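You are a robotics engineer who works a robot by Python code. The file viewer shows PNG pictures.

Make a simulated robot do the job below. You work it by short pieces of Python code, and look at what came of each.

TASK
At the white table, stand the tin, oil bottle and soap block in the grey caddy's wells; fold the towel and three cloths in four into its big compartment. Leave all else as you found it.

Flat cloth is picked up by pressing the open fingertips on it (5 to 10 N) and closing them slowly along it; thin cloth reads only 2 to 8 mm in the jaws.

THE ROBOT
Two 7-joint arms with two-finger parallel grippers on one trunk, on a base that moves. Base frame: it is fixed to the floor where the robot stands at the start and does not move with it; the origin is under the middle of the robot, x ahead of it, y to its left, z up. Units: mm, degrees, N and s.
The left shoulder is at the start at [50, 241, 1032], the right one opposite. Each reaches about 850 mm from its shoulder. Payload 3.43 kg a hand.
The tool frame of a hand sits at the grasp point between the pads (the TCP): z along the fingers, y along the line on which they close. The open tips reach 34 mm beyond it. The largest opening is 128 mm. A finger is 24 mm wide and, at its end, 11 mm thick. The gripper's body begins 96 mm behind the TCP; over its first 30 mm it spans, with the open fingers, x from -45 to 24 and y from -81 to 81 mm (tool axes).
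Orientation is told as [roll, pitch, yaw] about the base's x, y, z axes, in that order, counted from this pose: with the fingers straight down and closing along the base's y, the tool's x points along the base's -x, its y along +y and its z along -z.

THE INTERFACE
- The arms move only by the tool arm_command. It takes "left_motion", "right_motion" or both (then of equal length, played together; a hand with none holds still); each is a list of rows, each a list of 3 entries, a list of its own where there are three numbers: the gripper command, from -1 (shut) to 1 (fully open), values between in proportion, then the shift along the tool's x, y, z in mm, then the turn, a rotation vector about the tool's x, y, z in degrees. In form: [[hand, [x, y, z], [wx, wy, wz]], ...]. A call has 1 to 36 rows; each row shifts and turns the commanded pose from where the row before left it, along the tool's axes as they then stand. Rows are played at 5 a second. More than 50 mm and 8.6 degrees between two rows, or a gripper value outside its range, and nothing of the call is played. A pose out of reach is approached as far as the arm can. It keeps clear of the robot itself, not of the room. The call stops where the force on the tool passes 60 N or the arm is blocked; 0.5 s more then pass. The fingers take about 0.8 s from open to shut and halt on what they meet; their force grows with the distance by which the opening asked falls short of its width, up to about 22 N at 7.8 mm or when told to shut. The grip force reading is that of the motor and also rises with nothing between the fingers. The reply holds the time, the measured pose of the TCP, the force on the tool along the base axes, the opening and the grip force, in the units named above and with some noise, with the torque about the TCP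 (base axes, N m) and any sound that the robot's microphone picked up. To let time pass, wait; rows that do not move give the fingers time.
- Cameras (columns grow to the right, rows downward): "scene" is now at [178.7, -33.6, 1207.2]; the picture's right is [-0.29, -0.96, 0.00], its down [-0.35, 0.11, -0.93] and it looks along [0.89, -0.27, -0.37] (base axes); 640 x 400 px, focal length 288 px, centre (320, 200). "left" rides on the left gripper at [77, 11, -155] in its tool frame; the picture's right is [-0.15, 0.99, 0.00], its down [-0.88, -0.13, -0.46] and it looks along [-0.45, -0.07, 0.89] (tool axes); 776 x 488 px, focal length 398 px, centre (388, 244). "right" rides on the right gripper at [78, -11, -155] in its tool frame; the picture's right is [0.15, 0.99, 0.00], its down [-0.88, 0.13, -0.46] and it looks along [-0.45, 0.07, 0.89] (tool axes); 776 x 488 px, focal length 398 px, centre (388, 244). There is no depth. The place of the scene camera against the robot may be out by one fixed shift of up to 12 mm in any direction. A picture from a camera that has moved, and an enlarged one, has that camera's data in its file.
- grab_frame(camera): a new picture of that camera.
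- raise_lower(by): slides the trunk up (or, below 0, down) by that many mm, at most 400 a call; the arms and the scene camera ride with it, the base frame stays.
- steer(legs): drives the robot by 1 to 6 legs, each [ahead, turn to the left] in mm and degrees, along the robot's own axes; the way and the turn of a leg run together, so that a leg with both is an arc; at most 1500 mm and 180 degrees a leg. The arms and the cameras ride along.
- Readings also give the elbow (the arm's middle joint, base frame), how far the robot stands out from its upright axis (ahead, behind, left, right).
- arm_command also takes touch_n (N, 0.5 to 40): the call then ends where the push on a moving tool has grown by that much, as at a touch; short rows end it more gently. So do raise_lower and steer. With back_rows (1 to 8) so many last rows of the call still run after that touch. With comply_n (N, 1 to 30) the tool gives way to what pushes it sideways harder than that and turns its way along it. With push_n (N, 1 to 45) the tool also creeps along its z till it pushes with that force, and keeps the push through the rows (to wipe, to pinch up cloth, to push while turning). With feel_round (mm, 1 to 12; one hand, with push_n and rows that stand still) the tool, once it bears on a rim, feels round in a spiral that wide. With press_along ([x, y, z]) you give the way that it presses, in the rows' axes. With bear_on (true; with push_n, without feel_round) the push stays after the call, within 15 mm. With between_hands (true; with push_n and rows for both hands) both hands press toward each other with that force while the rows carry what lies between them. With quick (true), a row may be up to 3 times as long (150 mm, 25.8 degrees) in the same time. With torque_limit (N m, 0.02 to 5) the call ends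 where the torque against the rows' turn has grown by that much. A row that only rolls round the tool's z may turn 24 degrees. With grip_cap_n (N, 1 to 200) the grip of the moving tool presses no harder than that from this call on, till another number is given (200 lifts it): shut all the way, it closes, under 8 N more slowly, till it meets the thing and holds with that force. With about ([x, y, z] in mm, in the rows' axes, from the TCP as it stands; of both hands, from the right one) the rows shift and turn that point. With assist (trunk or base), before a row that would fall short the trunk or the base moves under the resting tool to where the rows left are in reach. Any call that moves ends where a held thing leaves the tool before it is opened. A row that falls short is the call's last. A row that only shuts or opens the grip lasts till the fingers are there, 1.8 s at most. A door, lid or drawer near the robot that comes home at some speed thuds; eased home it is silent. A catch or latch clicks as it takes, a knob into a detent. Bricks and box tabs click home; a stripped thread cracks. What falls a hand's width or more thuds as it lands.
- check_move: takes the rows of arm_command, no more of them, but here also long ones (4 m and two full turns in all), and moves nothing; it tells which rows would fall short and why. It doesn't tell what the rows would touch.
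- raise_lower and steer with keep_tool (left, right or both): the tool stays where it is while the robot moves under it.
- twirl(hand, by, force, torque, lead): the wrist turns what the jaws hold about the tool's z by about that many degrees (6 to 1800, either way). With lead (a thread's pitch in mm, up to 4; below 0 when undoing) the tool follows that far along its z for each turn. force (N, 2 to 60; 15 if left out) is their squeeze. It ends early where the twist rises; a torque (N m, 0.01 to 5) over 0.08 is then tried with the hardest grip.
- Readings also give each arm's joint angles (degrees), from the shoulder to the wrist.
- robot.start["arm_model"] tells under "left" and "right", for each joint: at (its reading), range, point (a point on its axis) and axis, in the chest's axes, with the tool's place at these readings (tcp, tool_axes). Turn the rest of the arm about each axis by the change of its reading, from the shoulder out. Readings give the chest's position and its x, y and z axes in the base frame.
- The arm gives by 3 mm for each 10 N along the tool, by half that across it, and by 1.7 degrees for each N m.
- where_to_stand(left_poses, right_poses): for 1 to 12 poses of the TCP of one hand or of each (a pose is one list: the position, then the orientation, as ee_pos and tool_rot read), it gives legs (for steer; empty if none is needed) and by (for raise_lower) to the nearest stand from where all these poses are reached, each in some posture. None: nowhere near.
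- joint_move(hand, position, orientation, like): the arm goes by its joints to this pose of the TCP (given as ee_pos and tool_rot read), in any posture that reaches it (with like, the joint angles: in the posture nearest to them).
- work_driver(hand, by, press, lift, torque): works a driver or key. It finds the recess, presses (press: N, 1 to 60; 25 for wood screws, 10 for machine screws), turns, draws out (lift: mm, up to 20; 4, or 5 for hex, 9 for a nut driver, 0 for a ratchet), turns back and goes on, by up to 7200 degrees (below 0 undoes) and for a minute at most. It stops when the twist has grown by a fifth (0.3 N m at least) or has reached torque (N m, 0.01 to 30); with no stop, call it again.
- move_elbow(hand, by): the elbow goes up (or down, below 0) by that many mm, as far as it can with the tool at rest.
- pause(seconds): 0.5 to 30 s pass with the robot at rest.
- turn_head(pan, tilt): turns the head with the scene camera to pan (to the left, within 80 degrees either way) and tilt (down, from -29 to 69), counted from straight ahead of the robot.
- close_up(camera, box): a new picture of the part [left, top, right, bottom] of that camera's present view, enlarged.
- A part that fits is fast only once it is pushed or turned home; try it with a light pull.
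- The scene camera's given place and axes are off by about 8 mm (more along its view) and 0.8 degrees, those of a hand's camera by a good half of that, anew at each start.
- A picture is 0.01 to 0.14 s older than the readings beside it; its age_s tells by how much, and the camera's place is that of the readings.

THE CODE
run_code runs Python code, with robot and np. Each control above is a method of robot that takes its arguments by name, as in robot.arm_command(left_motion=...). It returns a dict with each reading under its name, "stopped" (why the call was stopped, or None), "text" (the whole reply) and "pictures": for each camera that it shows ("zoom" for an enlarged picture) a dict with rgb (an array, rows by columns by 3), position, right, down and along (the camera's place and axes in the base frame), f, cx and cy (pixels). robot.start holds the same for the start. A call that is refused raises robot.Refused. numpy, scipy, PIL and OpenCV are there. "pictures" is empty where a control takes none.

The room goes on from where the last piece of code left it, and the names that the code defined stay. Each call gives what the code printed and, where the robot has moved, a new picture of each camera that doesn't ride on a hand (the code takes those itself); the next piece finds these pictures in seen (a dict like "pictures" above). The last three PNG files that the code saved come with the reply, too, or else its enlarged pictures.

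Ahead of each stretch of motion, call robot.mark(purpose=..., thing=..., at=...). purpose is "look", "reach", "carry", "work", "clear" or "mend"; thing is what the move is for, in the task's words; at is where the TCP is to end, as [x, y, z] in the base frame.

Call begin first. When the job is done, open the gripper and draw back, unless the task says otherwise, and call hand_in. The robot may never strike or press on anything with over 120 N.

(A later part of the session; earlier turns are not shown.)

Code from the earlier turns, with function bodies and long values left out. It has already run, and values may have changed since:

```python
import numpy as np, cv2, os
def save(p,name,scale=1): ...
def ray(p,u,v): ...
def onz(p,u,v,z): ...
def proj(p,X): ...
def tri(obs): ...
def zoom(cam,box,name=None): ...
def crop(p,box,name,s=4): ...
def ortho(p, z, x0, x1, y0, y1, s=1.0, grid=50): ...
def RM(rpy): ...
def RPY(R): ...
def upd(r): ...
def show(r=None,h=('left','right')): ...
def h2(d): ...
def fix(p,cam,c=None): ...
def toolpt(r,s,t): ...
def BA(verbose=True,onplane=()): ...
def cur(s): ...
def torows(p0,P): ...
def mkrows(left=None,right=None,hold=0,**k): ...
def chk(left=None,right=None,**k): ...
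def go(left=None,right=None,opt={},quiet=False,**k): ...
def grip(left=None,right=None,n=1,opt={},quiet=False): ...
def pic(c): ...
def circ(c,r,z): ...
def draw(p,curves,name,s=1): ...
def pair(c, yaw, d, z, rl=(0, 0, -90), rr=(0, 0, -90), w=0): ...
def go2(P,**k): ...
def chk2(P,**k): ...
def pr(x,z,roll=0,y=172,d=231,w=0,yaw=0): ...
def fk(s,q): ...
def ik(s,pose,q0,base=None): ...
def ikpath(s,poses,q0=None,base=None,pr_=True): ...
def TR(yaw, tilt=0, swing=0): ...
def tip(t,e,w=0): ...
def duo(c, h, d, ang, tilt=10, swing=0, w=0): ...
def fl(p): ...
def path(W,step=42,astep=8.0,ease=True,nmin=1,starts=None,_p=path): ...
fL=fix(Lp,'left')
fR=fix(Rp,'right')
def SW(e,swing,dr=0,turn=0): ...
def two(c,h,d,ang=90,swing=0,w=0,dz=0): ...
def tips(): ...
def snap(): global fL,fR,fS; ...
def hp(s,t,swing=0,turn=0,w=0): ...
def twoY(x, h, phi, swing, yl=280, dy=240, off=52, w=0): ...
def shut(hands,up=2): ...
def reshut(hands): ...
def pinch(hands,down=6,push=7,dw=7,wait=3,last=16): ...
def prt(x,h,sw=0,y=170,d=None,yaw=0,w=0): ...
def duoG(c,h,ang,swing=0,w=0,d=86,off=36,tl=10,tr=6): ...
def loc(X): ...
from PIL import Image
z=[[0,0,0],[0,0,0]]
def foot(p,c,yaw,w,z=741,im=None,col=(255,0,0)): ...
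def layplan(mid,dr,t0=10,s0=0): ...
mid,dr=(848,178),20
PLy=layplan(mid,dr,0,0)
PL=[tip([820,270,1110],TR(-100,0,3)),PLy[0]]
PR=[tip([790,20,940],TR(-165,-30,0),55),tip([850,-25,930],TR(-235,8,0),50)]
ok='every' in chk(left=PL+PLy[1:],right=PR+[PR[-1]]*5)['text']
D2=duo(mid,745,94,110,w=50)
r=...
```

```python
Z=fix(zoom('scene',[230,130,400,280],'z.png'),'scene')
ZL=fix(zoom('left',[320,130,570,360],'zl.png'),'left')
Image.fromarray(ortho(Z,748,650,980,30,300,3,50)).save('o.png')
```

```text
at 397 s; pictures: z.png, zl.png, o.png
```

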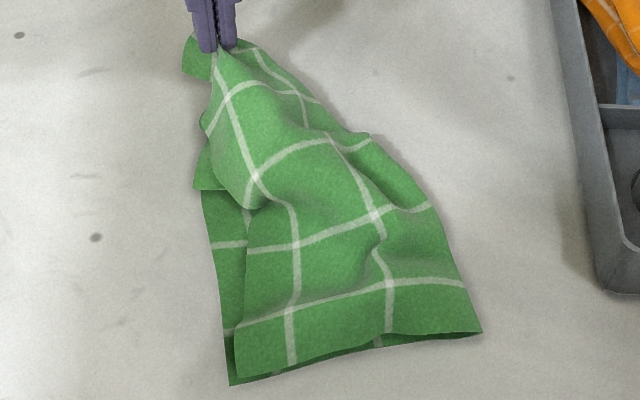

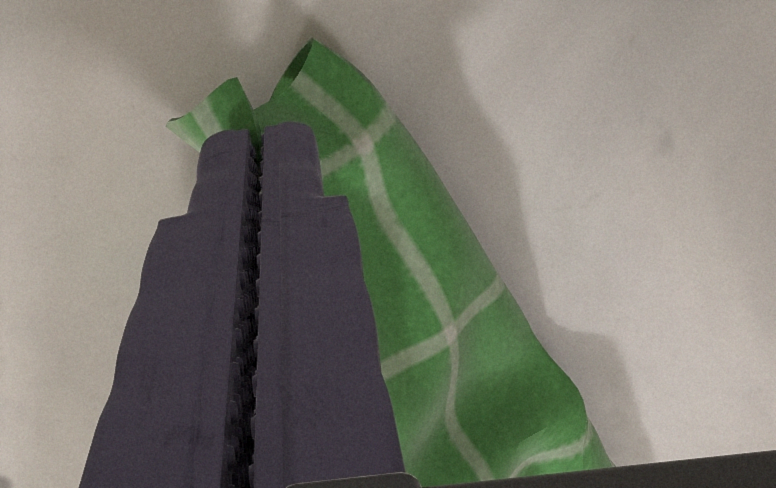

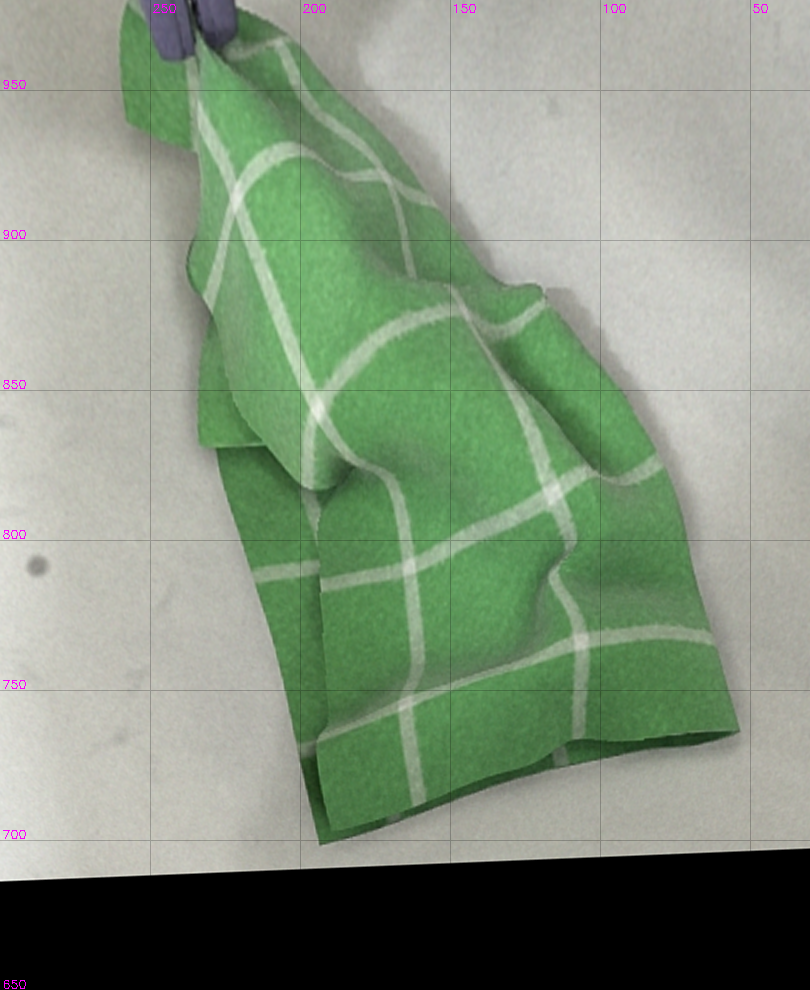

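```python
eR=TR(-166,0,0)
PR=[tip([790,60,870],TR(-200,2,0),52),tip([733,155,785],eR,52)]
if 'every' in chk(right=PR)['text']:
    robot.mark(purpose='mend',thing='green cloth',at=[733,155,777])
    go(right=PR)
    snap()
    Image.fromarray(foot(fR,[733,155],-166,52)).save('o.png')
    Image.fromarray(ortho(fR,744,680,860,60,260,4,20)).save('o2.png')
```

```text
10 rows: every row is in reach
stopped: None
right [733.0, 155.5, 819.2] [0.0, -0.1, -166.1] F [0.5, 0.0, 1.4] w 49.9 g 0.1 q [94.8, -1.1, -90.4, 95.1, -85.2, 89.1, 69.8] elb [681.0, -140.0, 1058.0]
t 399.0 chest [377.3, 147.3, 1032.6]
["right joints allow a turn about the tool's z of: [100.0, -240.0]"]
at 399 s; pictures: scene, r.png, o.png, o2.png
```

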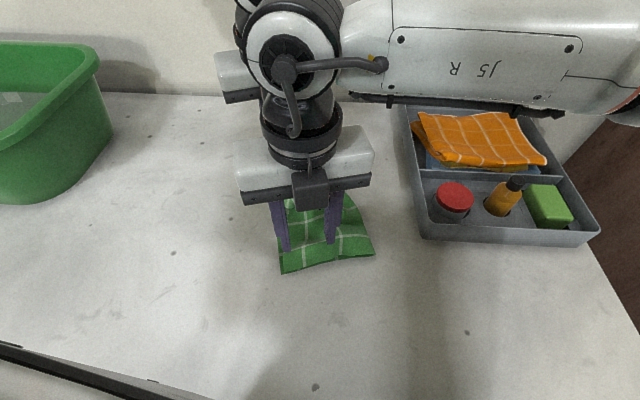

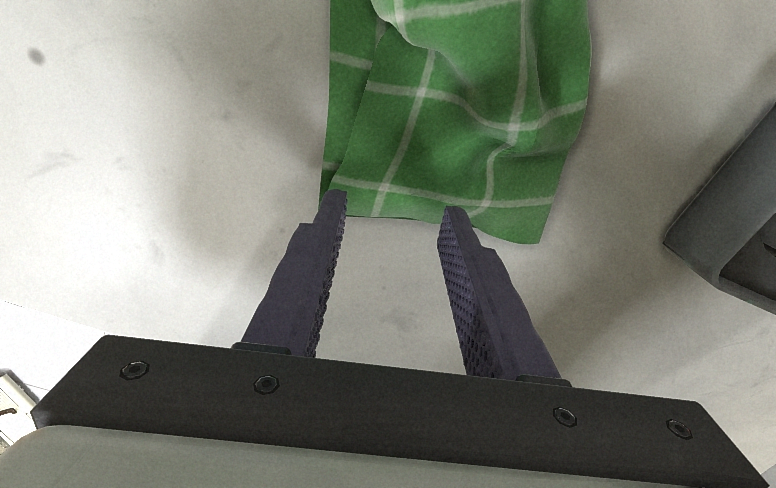

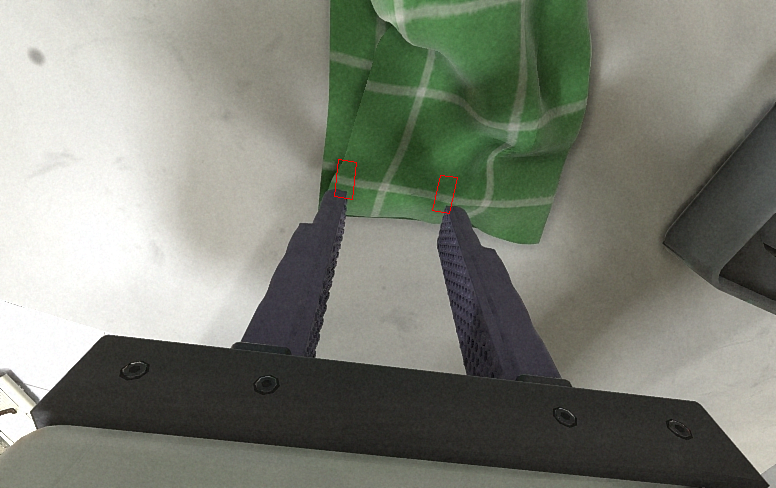

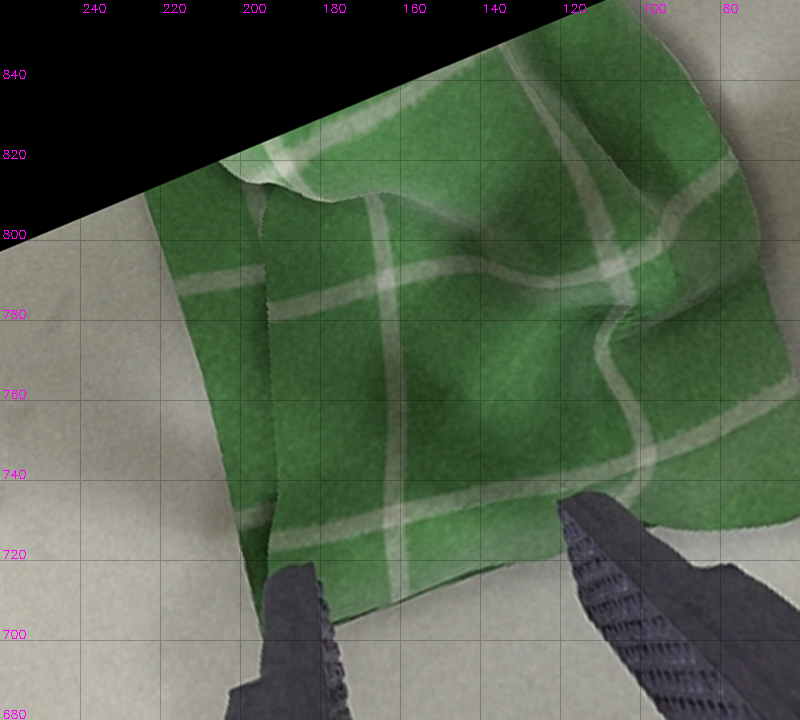

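```python
go(right=[tip([733,152,750],eR,52)],quiet=True)
pinch(['right'],push=8,dw=6)
snap()
```

```text
["right joints allow a turn about the tool's z of: [100.0, -240.0]"]
stopped: None
right [733.7, 152.1, 776.9] [-0.1, 0.0, -166.2] F [-0.6, -1.2, 7.1] w 14.8 g 1.1 q [91.0, -0.7, -94.5, 95.6, -89.4, 85.4, 69.8] elb [681.0, -143.0, 1036.0]
t 402.3 chest [377.0, 147.2, 1032.6]
stopped: None
right [733.7, 152.2, 777.0] [-0.2, 0.0, -166.2] F [-1.6, -0.2, 5.6] w 10.9 g 22.2 q [91.0, -0.6, -94.5, 95.7, -89.4, 85.3, 69.8] elb [681.0, -144.0, 1036.1]
t 403.1 chest [377.1, 147.3, 1032.6]
at 403 s; pictures: scene, l.png, r.png
```

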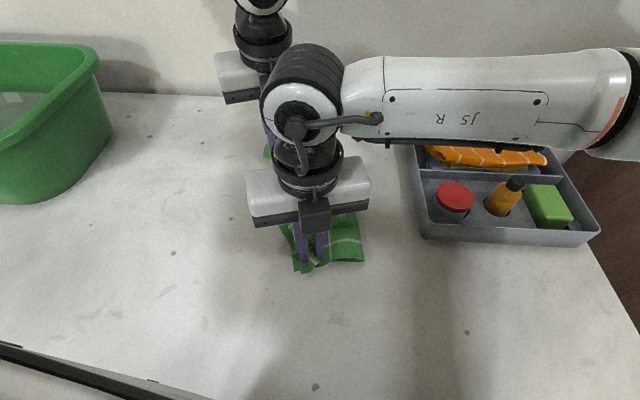

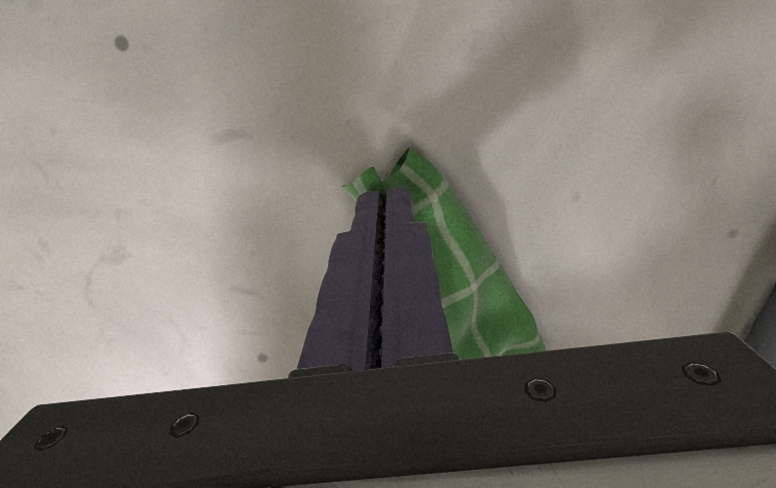

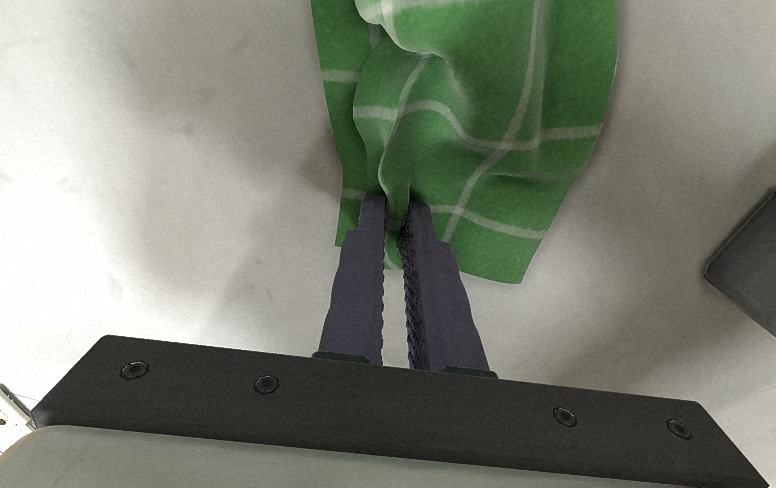

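```python
r=robot.arm_command(right_motion=[[-1,[0,0,-1.5],[0,0,0]],[-1]+z,[-1]+z],grip_cap_n=200);upd(r);show(r,['right'])
snap()
ZR=fix(zoom('right',[300,120,540,300],'zr.png'),'right')
Z=fix(zoom('scene',[270,215,380,285],'z.png'),'scene')
```

```text
stopped: None
right [733.6, 152.4, 777.1] [-0.1, 0.0, -166.2] F [-1.1, 0.5, 6.1] w 10.9 g 21.9 q [91.0, -0.7, -94.4, 95.6, -89.4, 85.4, 69.9] elb [681.0, -143.0, 1037.0]
t 403.7 chest [377.2, 147.3, 1032.6]
at 404 s; pictures: scene, r.png, zr.png, z.png
```

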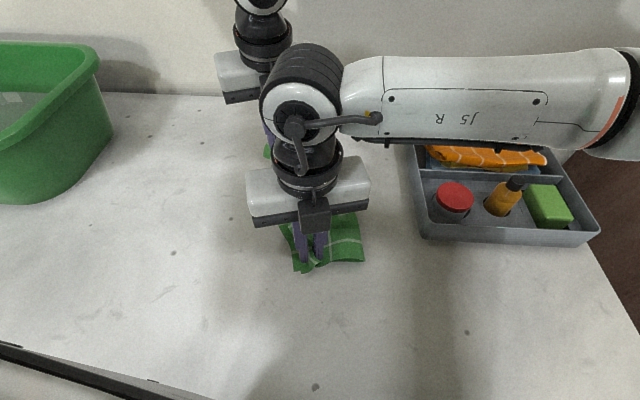

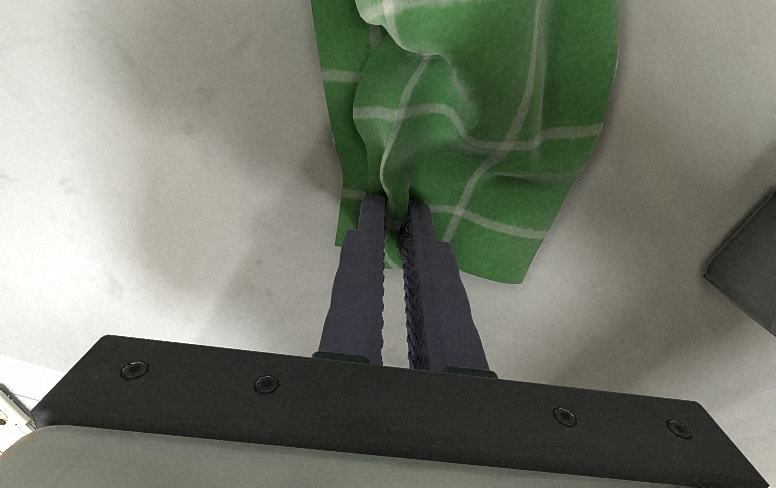

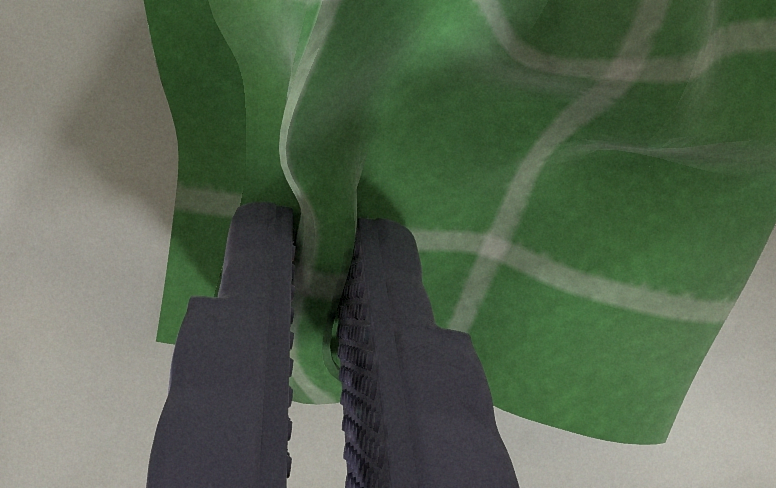

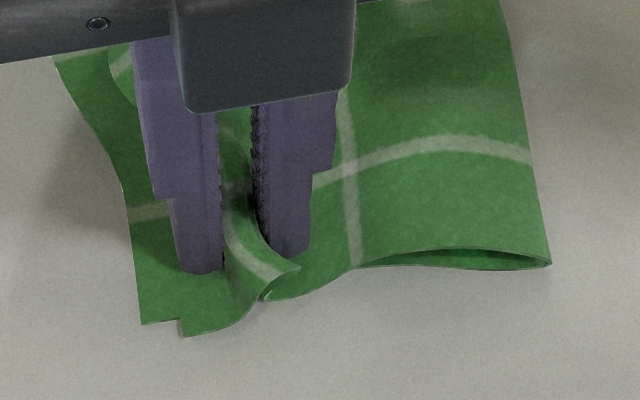

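```python
robot.mark(purpose='mend',thing='green cloth',at=[730,152,815])
go(right=[tip([733,152,755],eR,0),tip([728,152,783],eR,0)],step=8)
snap()
Z=fix(zoom('scene',[230,150,400,290],'z.png'),'scene')
```

```text
stopped: None
right [727.7, 151.0, 816.6] [-0.1, 0.0, -165.7] F [-0.7, 0.0, 0.1] w 10.9 g 22.2 q [94.6, -0.1, -90.6, 97.2, -85.5, 88.7, 70.3] elb [680.0, -146.0, 1057.0]
t 405.4 chest [377.3, 147.3, 1032.6]
["right joints allow a turn about the tool's z of: [100.0, -240.0]"]
at 406 s; pictures: scene, l.png, r.png, z.png
```

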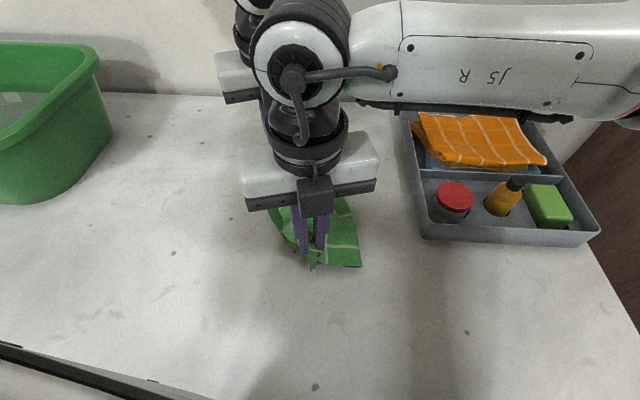

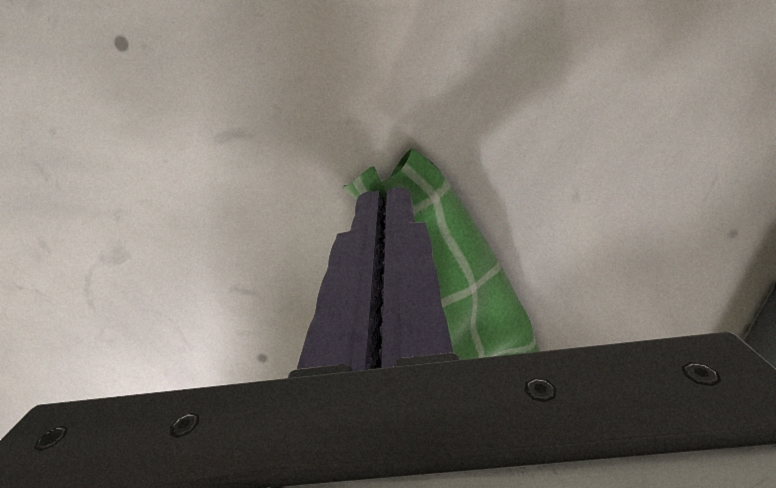

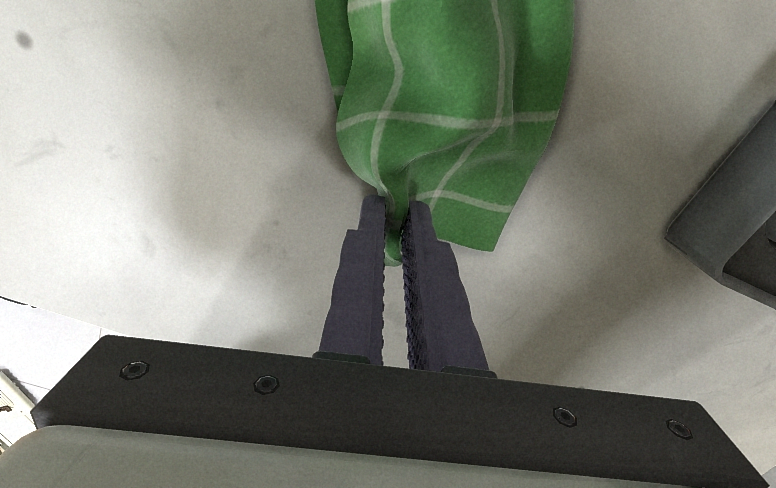

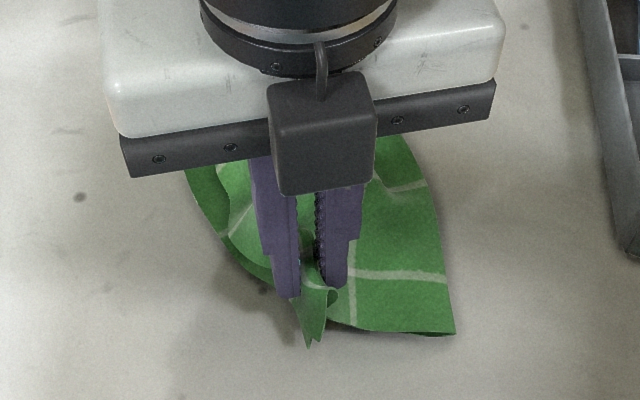

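```python
def lp(c,dr,h,d,sw=0,w=0,tl=0,tr=0,dh=0):
    a=np.array([np.cos(np.radians(dr)),np.sin(np.radians(dr))])*d/2
    return tip([c[0]+a[0],c[1]+a[1],h+dh],TR(dr-180,tl,sw),w),tip([c[0]-a[0],c[1]-a[1],h],TR(dr-180,tr,sw),w)
P=[lp((830,187),26,825,226,tl=-6),lp((850,178),48,872,238,tl=-2),lp((885,165),75,880,243)]
if 'every' in chk2(P+[lp((870,169),75,825,243),lp((785,192),75,750,243)])['text']:
    robot.mark(purpose='mend',thing='green cloth',at=[float(v) for v in P[-1][0][:3]])
    go2(P,step=20,astep=5)
    snap()
    Z=fix(zoom('scene',[180,70,460,245],'z.png'),'scene')
```

```text
13 rows: every row is in reach
stopped: None
left [916.4, 282.4, 913.5] [0.2, 0.4, -105.3] F [-1.0, -1.9, -0.3] w 2.0 g 21.9 q [123.8, 41.1, -118.2, 89.6, 114.5, -86.3, -51.4] elb [724.0, 513.0, 1161.0]
right [852.9, 47.7, 913.8] [0.4, -0.2, -105.0] F [-0.3, 1.8, 0.7] w 10.9 g 22.1 q [99.8, 6.7, -82.1, 73.2, -83.6, 101.4, -19.8] elb [668.0, -181.0, 1088.0]
t 409.0 chest [377.3, 147.2, 1032.3]
["left joints allow a turn about the tool's z of: [120.0, -230.0]", "right joints allow a turn about the tool's z of: [190.0, -150.0]"]
at 409 s; pictures: scene, l.png, r.png, z.png
```

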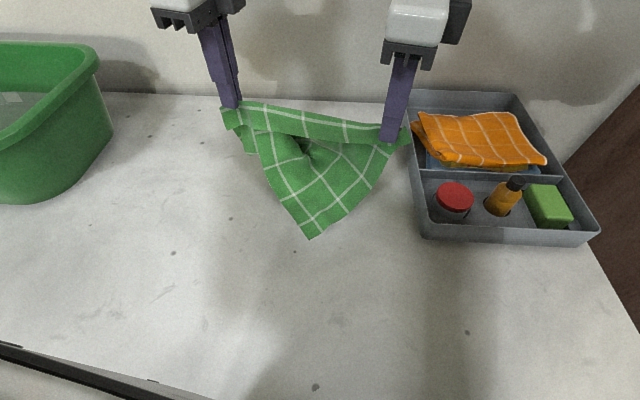

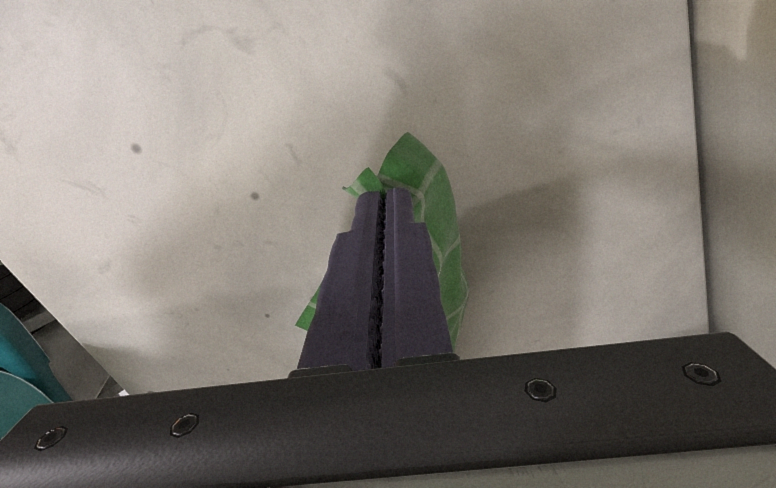

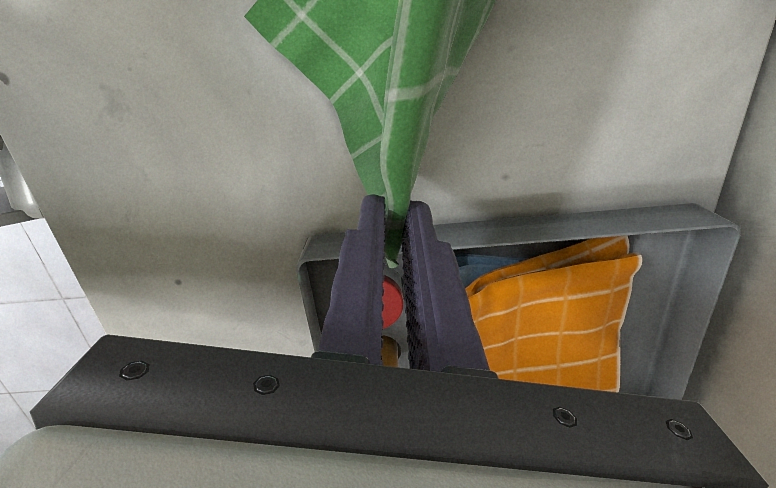

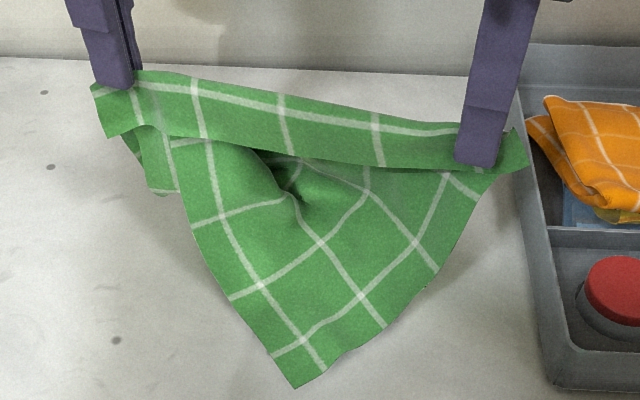

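```python
PL=[tip([893,245,885],TR(-100,12,0),0),tip([872,195,880],TR(-95,30,0),0)]
PR=[tip([852,70,1005],TR(-98,0,10),0),tip([850,95,1095],TR(-92,0,20),0)]
PL2=[tip([872,198,882],TR(-95,32,0),30),tip([865,290,900],TR(-90,60,0),60)]
PR2=[PR[-1],tip([850,100,1140],TR(-90,0,25),0)]
if 'every' in chk(left=PL+PL2,right=PR+PR2)['text']:
    robot.mark(purpose='mend',thing='green cloth',at=[float(v) for v in PR2[-1][:3]])
    go(left=PL,right=PR,step=25,quiet=True)
    grip(left=30,n=2,quiet=True)
    go(left=PL2[1:],right=PR2[1:],step=25)
    upd(robot.turn_head(pan=15,tilt=32))
    snap()
    Z=fix(zoom('scene',[170,20,490,330],'z.png'),'scene')
```

```text
11 rows: every row is in reach
["left joints allow a turn about the tool's z of: [130.0, -230.0]", "right joints allow a turn about the tool's z of: [210.0, -140.0]"]
stopped: None
left [866.4, 322.4, 913.6] [0.2, -58.2, -90.3] F [0.2, -2.5, -1.7] w 60.1 g 0.1 q [105.6, 83.3, -105.9, 101.6, 146.2, -64.0, -73.5] elb [598.0, 658.0, 1042.0]
right [835.6, 100.3, 1171.1] [25.0, 0.2, -90.2] F [-0.9, 0.3, 1.5] w 9.0 g 22.0 q [131.8, -0.4, -78.3, 62.0, -77.2, 103.2, -34.7] elb [601.0, -127.0, 1242.0]
t 416.4 chest [377.2, 147.3, 1031.9]
["left joints allow a turn about the tool's z of: [100.0, -250.0]", "right joints allow a turn about the tool's z of: [210.0, -130.0]"]
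at 420 s; pictures: scene, l.png, r.png, z.png
```

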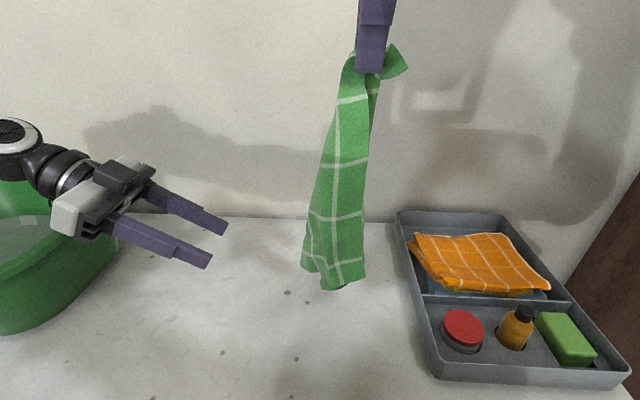

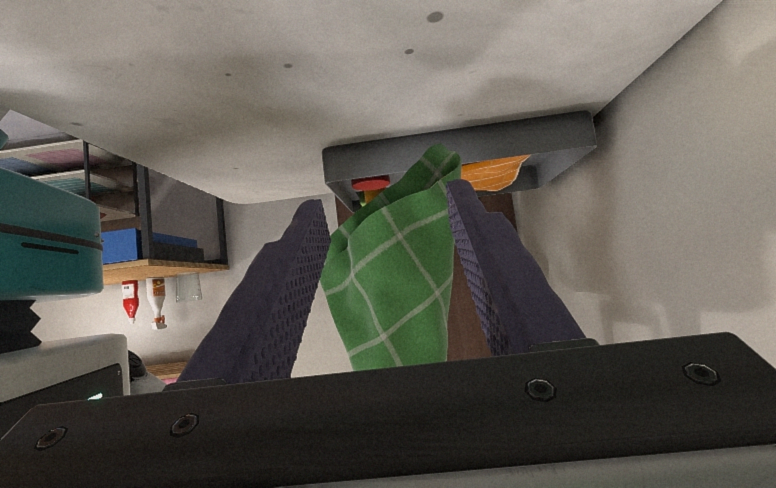

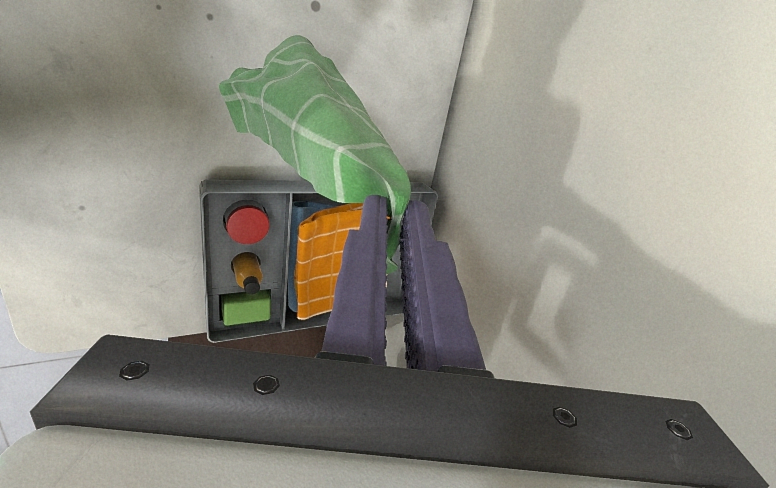

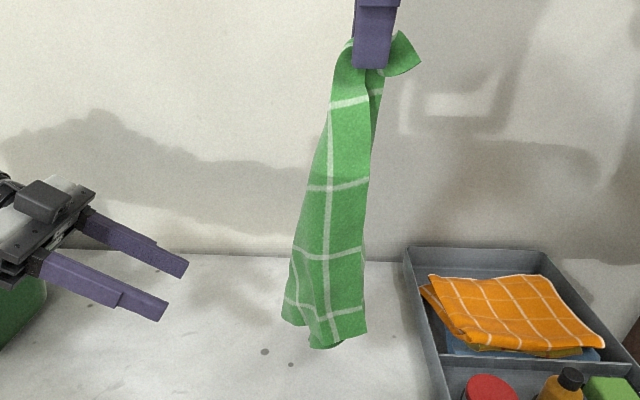

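```python
Z=fix(zoom('scene',[270,200,410,310],'z.png'),'scene')
ZL=fix(zoom('left',[290,130,500,300],'zl.png'),'left')
ZR=fix(zoom('right',[190,20,400,170],'zr.png'),'right')
print(fL['position'])
```

```text
[878.81 488.89 930.61]
at 420 s; pictures: z.png, zl.png, zr.png
```

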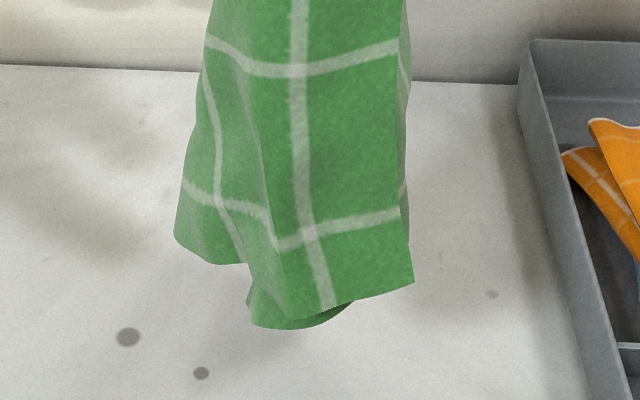

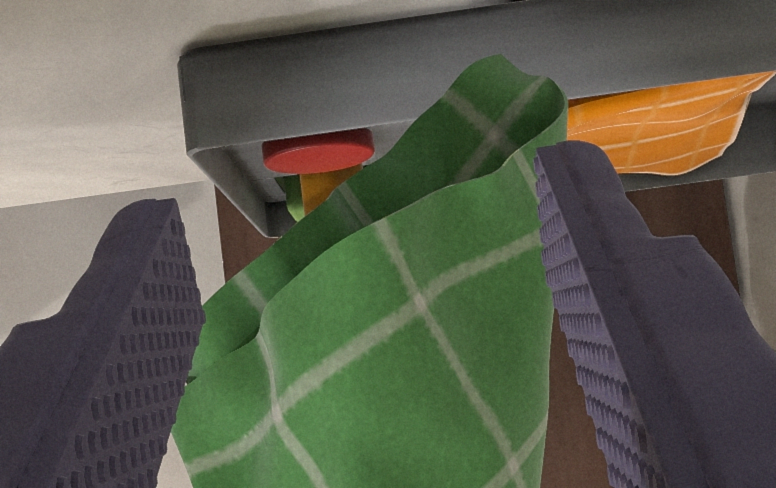

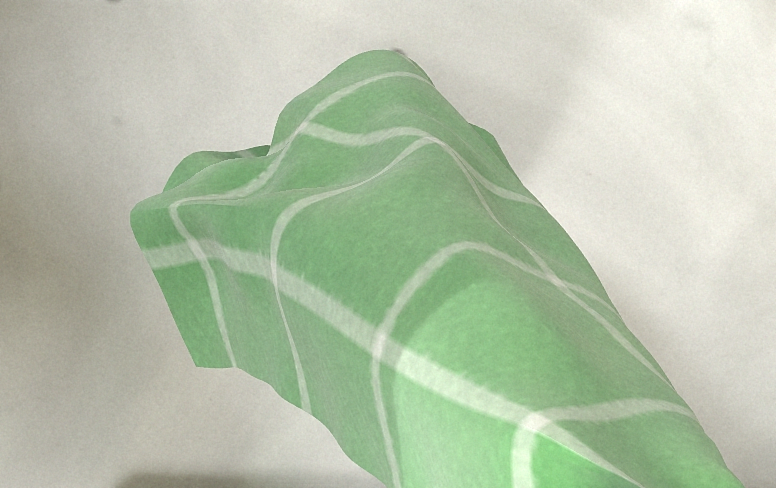

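```python
print('K1',tri([(Z,414,282),(ZR,198,367)]))
print('l1e',tri([(Z,328,308),(ZR,147,258)]))
print('c11',tri([(Z,307,234),(ZR,201,250)]))
print('c21',tri([(Z,219,202),(ZR,305,125)]), tri([(Z,219,202),(ZL,277,410)]),tri([(Z,219,202),(ZL,420,300)]))
def epi(p,u,v,q,zs):
    return [(zz,onz(p,u,v,zz).round(0)[:2].tolist(),proj(q,onz(p,u,v,zz)).round(0).tolist()) for zz in zs]
def epiy(p,u,v,q,ys):
    o=p['position'];d=onz(p,u,v,o[2]-100)-o
    return [((o+d*(y-o[1])/d[1]).round(0).tolist(),proj(q,o+d*(y-o[1])/d[1]).round(0).tolist()) for y in ys]
for uv in[(495,55),(445,95),(340,185),(240,272),(520,150),(380,218)]:
    print(uv,epiy(ZL,*uv,Z,[60,90,120,150]))
Zf=fix(zoom('scene',[310,30,440,130],'z.png'),'scene')
```

```text
K1 (array([795.53,  85.84, 915.44]), [1.3, 1.3])
l1e (array([783.29, 114.46, 915.59]), [1.1, 1.1])
c11 (array([794.84, 121.43, 936.35]), [1.4, 1.4])
c21 (array([823.51, 152.09, 921.67]), [0.6, 0.6]) (array([823.56, 152.72, 921.  ]), [0.3, 0.3]) (array([865.54, 154.74, 889.78]), [5.7, 5.7])
(495, 55) [([907.0, 60.0, 794.0], [426.0, 284.0]), ([905.0, 90.0, 804.0], [364.0, 271.0]), ([903.0, 120.0, 813.0], [301.0, 257.0]), ([901.0, 150.0, 823.0], [237.0, 244.0])]
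(445, 95) [([886.0, 60.0, 807.0], [433.0, 299.0]), ([886.0, 90.0, 815.0], [368.0, 284.0]), ([885.0, 120.0, 824.0], [302.0, 270.0]), ([885.0, 150.0, 833.0], [235.0, 255.0])]
(340, 185) [([842.0, 60.0, 836.0], [452.0, 334.0]), ([845.0, 90.0, 842.0], [379.0, 315.0]), ([847.0, 120.0, 849.0], [305.0, 297.0]), ([850.0, 150.0, 856.0], [231.0, 278.0])]
(240, 272) [([800.0, 60.0, 864.0], [476.0, 376.0]), ([805.0, 90.0, 869.0], [392.0, 351.0]), ([811.0, 120.0, 873.0], [308.0, 328.0]), ([816.0, 150.0, 878.0], [226.0, 304.0])]
(520, 150) [([911.0, 60.0, 832.0], [432.0, 219.0]), ([909.0, 90.0, 839.0], [369.0, 209.0]), ([907.0, 120.0, 846.0], [304.0, 200.0]), ([905.0, 150.0, 853.0], [237.0, 190.0])]
(380, 218) [([856.0, 60.0, 851.0], [452.0, 283.0]), ([857.0, 90.0, 856.0], [379.0, 268.0]), ([859.0, 120.0, 862.0], [306.0, 253.0]), ([861.0, 150.0, 867.0], [232.0, 238.0])]
at 420 s; pictures: z.png
```

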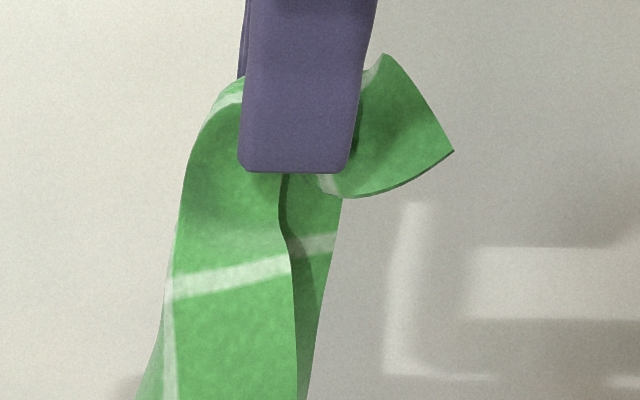

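```python
def lean(yaw,sw,dr=0): return SW(np.array([0,0,float(yaw)]),sw,dr,0)
for pos,sw in[((850,100,1135),0),((850,100,1135),12),((860,110,1135),20)]:
    PR=[tip([850,100,1138],lean(-170,(25+sw)/2)),tip(pos,lean(-250,sw))]
    PL=[tip([830,260,910],TR(-75,66,0),50),tip([800,235,925],TR(-60,72,0),44)]
    print(pos,sw);chk(left=PL+[tip([850,140,915],TR(-60,72,0),44)],right=PR+[PR[-1]])
```

```text
(850, 100, 1135) 0
24 rows: left hand would fall short: row 21 (row 21: joint 4 at its end (1 is at the shoulder); short by 16.0 mm and 2.0 degrees; another posture of the arm reaches the last pose; with assist the robot looks for a place from which the rows are in reach)
right hand would fall short: row 12, 13, 14, 15, 16, 17, 18, 19, 20, 21 (row 12: the arm would meet the robot's body; short by 0.0 mm and 3.0 degrees; the last pose is in reach with the trunk moved by 150.0 mm; with assist the robot looks for a place from which the rows are in reach)
(850, 100, 1135) 12
24 rows: left hand would fall short: row 21 (row 21: joint 4 at its end (1 is at the shoulder); short by 17.0 mm and 2.0 degrees; another posture of the arm reaches the last pose; with assist the robot looks for a place from which the rows are in reach)
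(860, 110, 1135) 20
24 rows: left hand would fall short: row 21 (row 21: joint 4 at its end (1 is at the shoulder); short by 17.0 mm and 2.0 degrees; another posture of the arm reaches the last pose; with assist the robot looks for a place from which the rows are in reach)
at 420 s; pictures: scene
```

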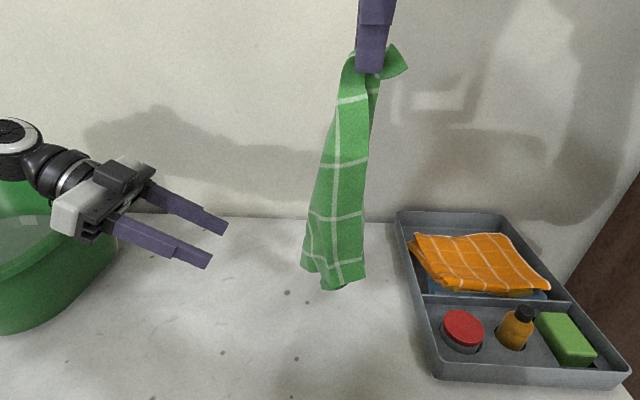

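```python
PR=[tip([852,100,1138],lean(-170,19)),tip([858,98,1135],lean(-252,14))]
if 'every' in chk(right=PR)['text']:
    robot.mark(purpose='mend',thing='green cloth',at=[float(v) for v in PR[-1][:3]])
    go(right=PR,astep=7.5)
    upd(robot.pause(seconds=1.5))
    snap()
    Z=fix(zoom('scene',[230,150,440,310],'z.png'),'scene')
    ZL=fix(zoom('left',[260,110,540,330],'zl.png'),'left')
```

```text
22 rows: every row is in reach
stopped: None
right [849.3, 97.5, 1167.8] [-13.1, 4.1, 107.7] F [-0.2, -0.7, 1.5] w 3.1 g 8.7 q [134.6, -9.9, -89.3, 38.0, -64.3, 108.2, 112.9] elb [599.0, -74.0, 1244.0]
t 425.6 chest [377.3, 147.1, 1031.9]
["right joints allow a turn about the tool's z of: [60.0, -280.0]"]
at 429 s; pictures: scene, r.png, z.png, zl.png
```

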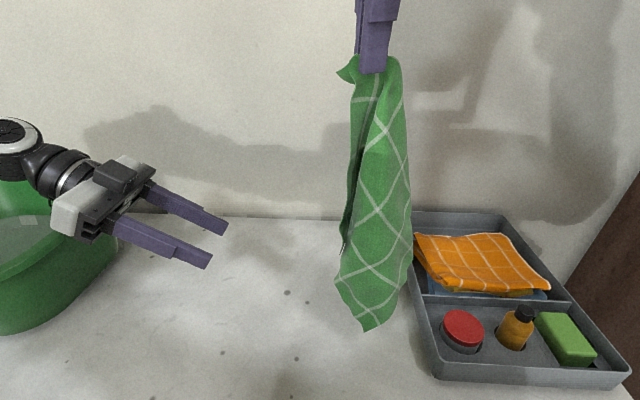

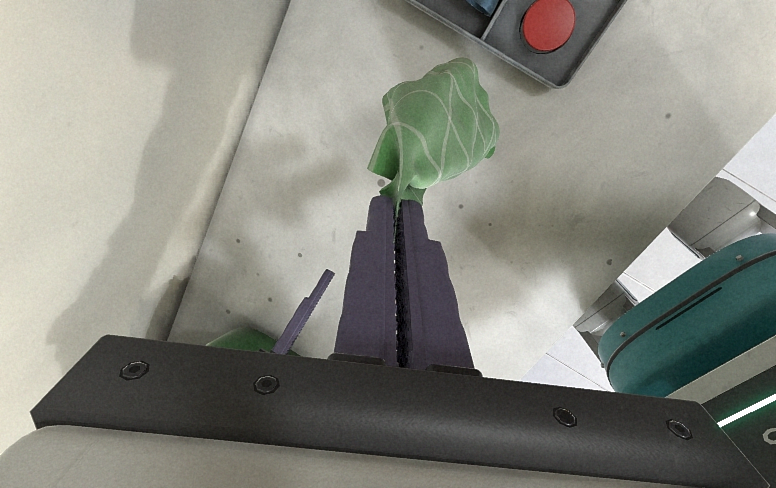

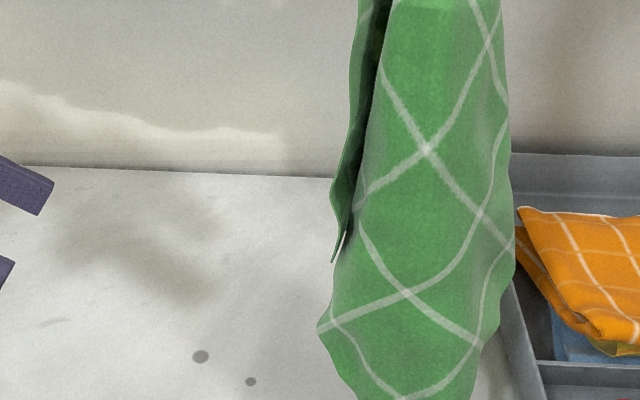

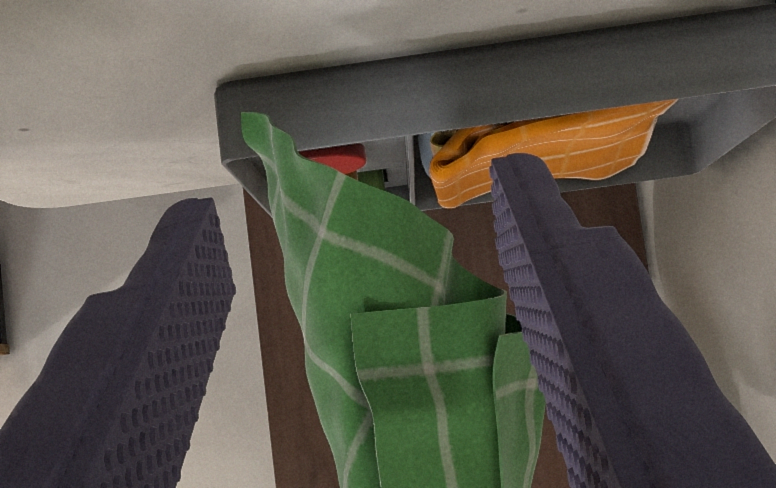

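```python
ZR=fix(zoom('right',[340,80,450,215],'zr.png'),'right')
Z=fix(zoom('scene',[310,180,390,280],'z.png'),'scene')
ZL=fix(zoom('left',[360,215,500,380],'zl.png'),'left')
print(Z['rgb'].shape)
```

```text
(400, 640, 3)
at 429 s; pictures: zr.png, z.png, zl.png
```

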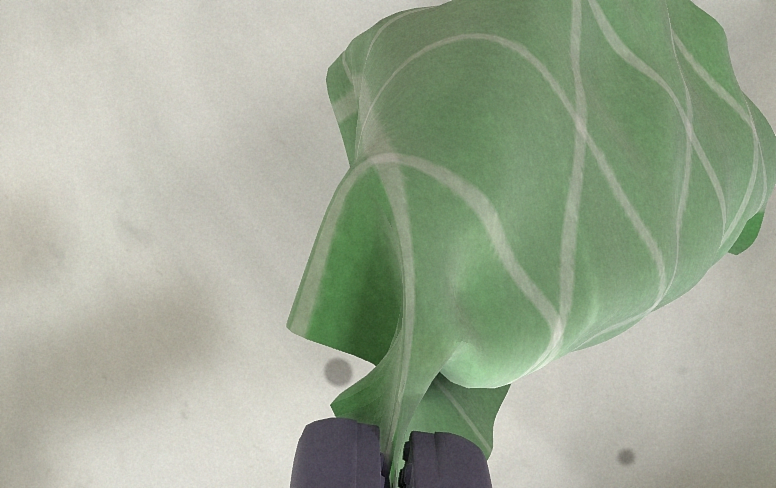

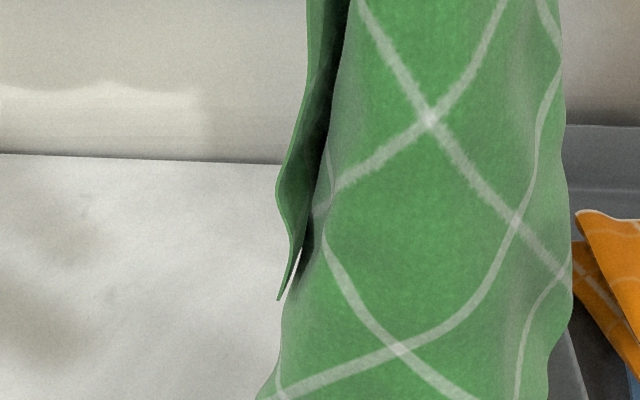

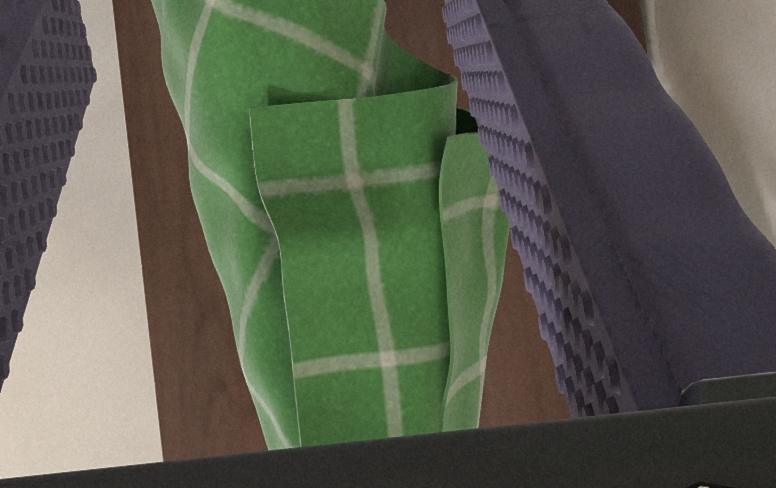

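```python
print('A',tri([(Z,278,300),(ZL,249,108)]),'Abump',tri([(Z,276,195),(ZL,260,188)]))
def pt(p,u,v,y):
    o=p['position'];d=p['along']+p['right']*(u-p['cx'])/p['f']+p['down']*(v-p['cy'])/p['f'];return o+d*(y-o[1])/d[1]
for y in(100,120,140):
    a=[pt(ZL,*q,y) for q in[(447,135),(441,217),(447,395)]];b=[pt(ZL,*q,y) for q in[(249,108),(260,188),(294,370)]]
    print(y,'B',np.round(a).tolist(),np.linalg.norm(a[1]-a[0]).round(1),np.linalg.norm(a[2]-a[1]).round(1),'A',np.linalg.norm(b[1]-b[0]).round(1),np.linalg.norm(b[2]-b[1]).round(1),'fold',pt(ZL,457,85,y).round())
    print('   in R:',proj(ZR,np.array(a)).round().tolist())
Zt=fix(zoom('scene',[320,45,420,190],'z.png'),'scene')
ZL2=fix(zoom('left',[410,205,475,380],'zl.png'),'left')
```

```text
A (array([845.09, 116.97, 903.17]), [0.3, 0.3]) Abump (array([850.32, 119.37, 934.68]), [7.8, 7.8])
100 B [[907.0, 100.0, 919.0], [901.0, 100.0, 945.0], [896.0, 100.0, 1001.0]] 26.8 56.9 A 26.7 60.0 fold [912. 100. 903.]
   in R: [[383.0, 184.0], [381.0, 204.0], [352.0, 244.0]]
120 B [[905.0, 120.0, 919.0], [900.0, 120.0, 944.0], [895.0, 120.0, 998.0]] 25.4 53.9 A 25.4 56.9 fold [910. 120. 904.]
   in R: [[355.0, 250.0], [352.0, 272.0], [321.0, 318.0]]
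140 B [[904.0, 140.0, 920.0], [899.0, 140.0, 943.0], [894.0, 140.0, 994.0]] 24.0 51.0 A 24.0 53.9 fold [909. 140. 906.]
   in R: [[328.0, 313.0], [323.0, 337.0], [292.0, 387.0]]
at 429 s; pictures: z.png, zl.png
```

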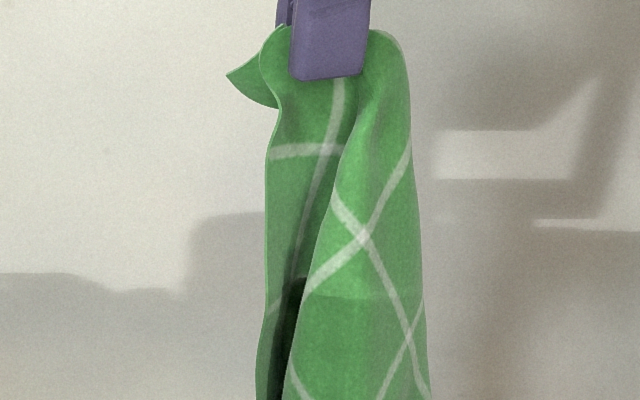

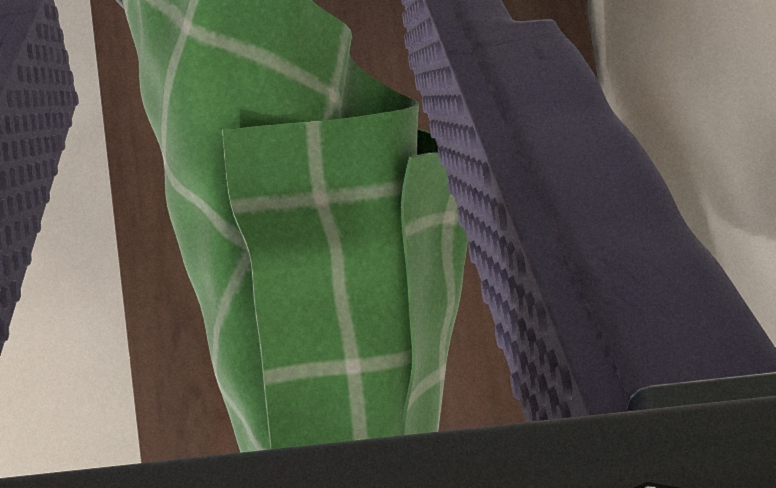

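```python
PR=[tip([870,99,1135],lean(-277,16)),tip([880,100,1135],lean(-300,18))]
eA=TR(-60,74,0)
PL=[tip([858,245,910],TR(-75,67,0),52),tip([852,180,930],eA,40)]
r=chk(left=PL+[tip([897,103,915],eA,40)],right=PR+[PR[-1]])
if 'every' in r['text']:
    robot.mark(purpose='mend',thing='green cloth',at=[float(v) for v in PL[-1][:3]])
    go(left=PL,right=PR,astep=5.5,step=20)
    upd(robot.pause(seconds=1.5))
    snap()
    Z=fix(zoom('scene',[260,160,420,300],'z.png'),'scene')
```

```text
10 rows: every row is in reach
stopped: None
left [835.0, 208.1, 939.3] [-0.7, -73.8, -59.4] F [-1.1, -0.4, -2.3] w 41.0 g 0.0 q [97.3, 87.7, -104.1, 139.8, 63.7, -12.5, 22.4] elb [577.0, 666.0, 1031.0]
right [869.8, 100.3, 1167.2] [-15.9, -8.6, 61.1] F [-1.4, -0.3, 1.5] w 2.7 g 8.5 q [135.6, -10.7, -93.7, 37.6, -63.5, 103.4, 159.6] elb [597.0, -69.0, 1246.0]
t 431.4 chest [377.4, 147.4, 1031.9]
["left joints allow a turn about the tool's z of: [200.0, -150.0]", "right joints allow a turn about the tool's z of: [10.0, -330.0]"]
at 435 s; pictures: scene, l.png, r.png, z.png
```

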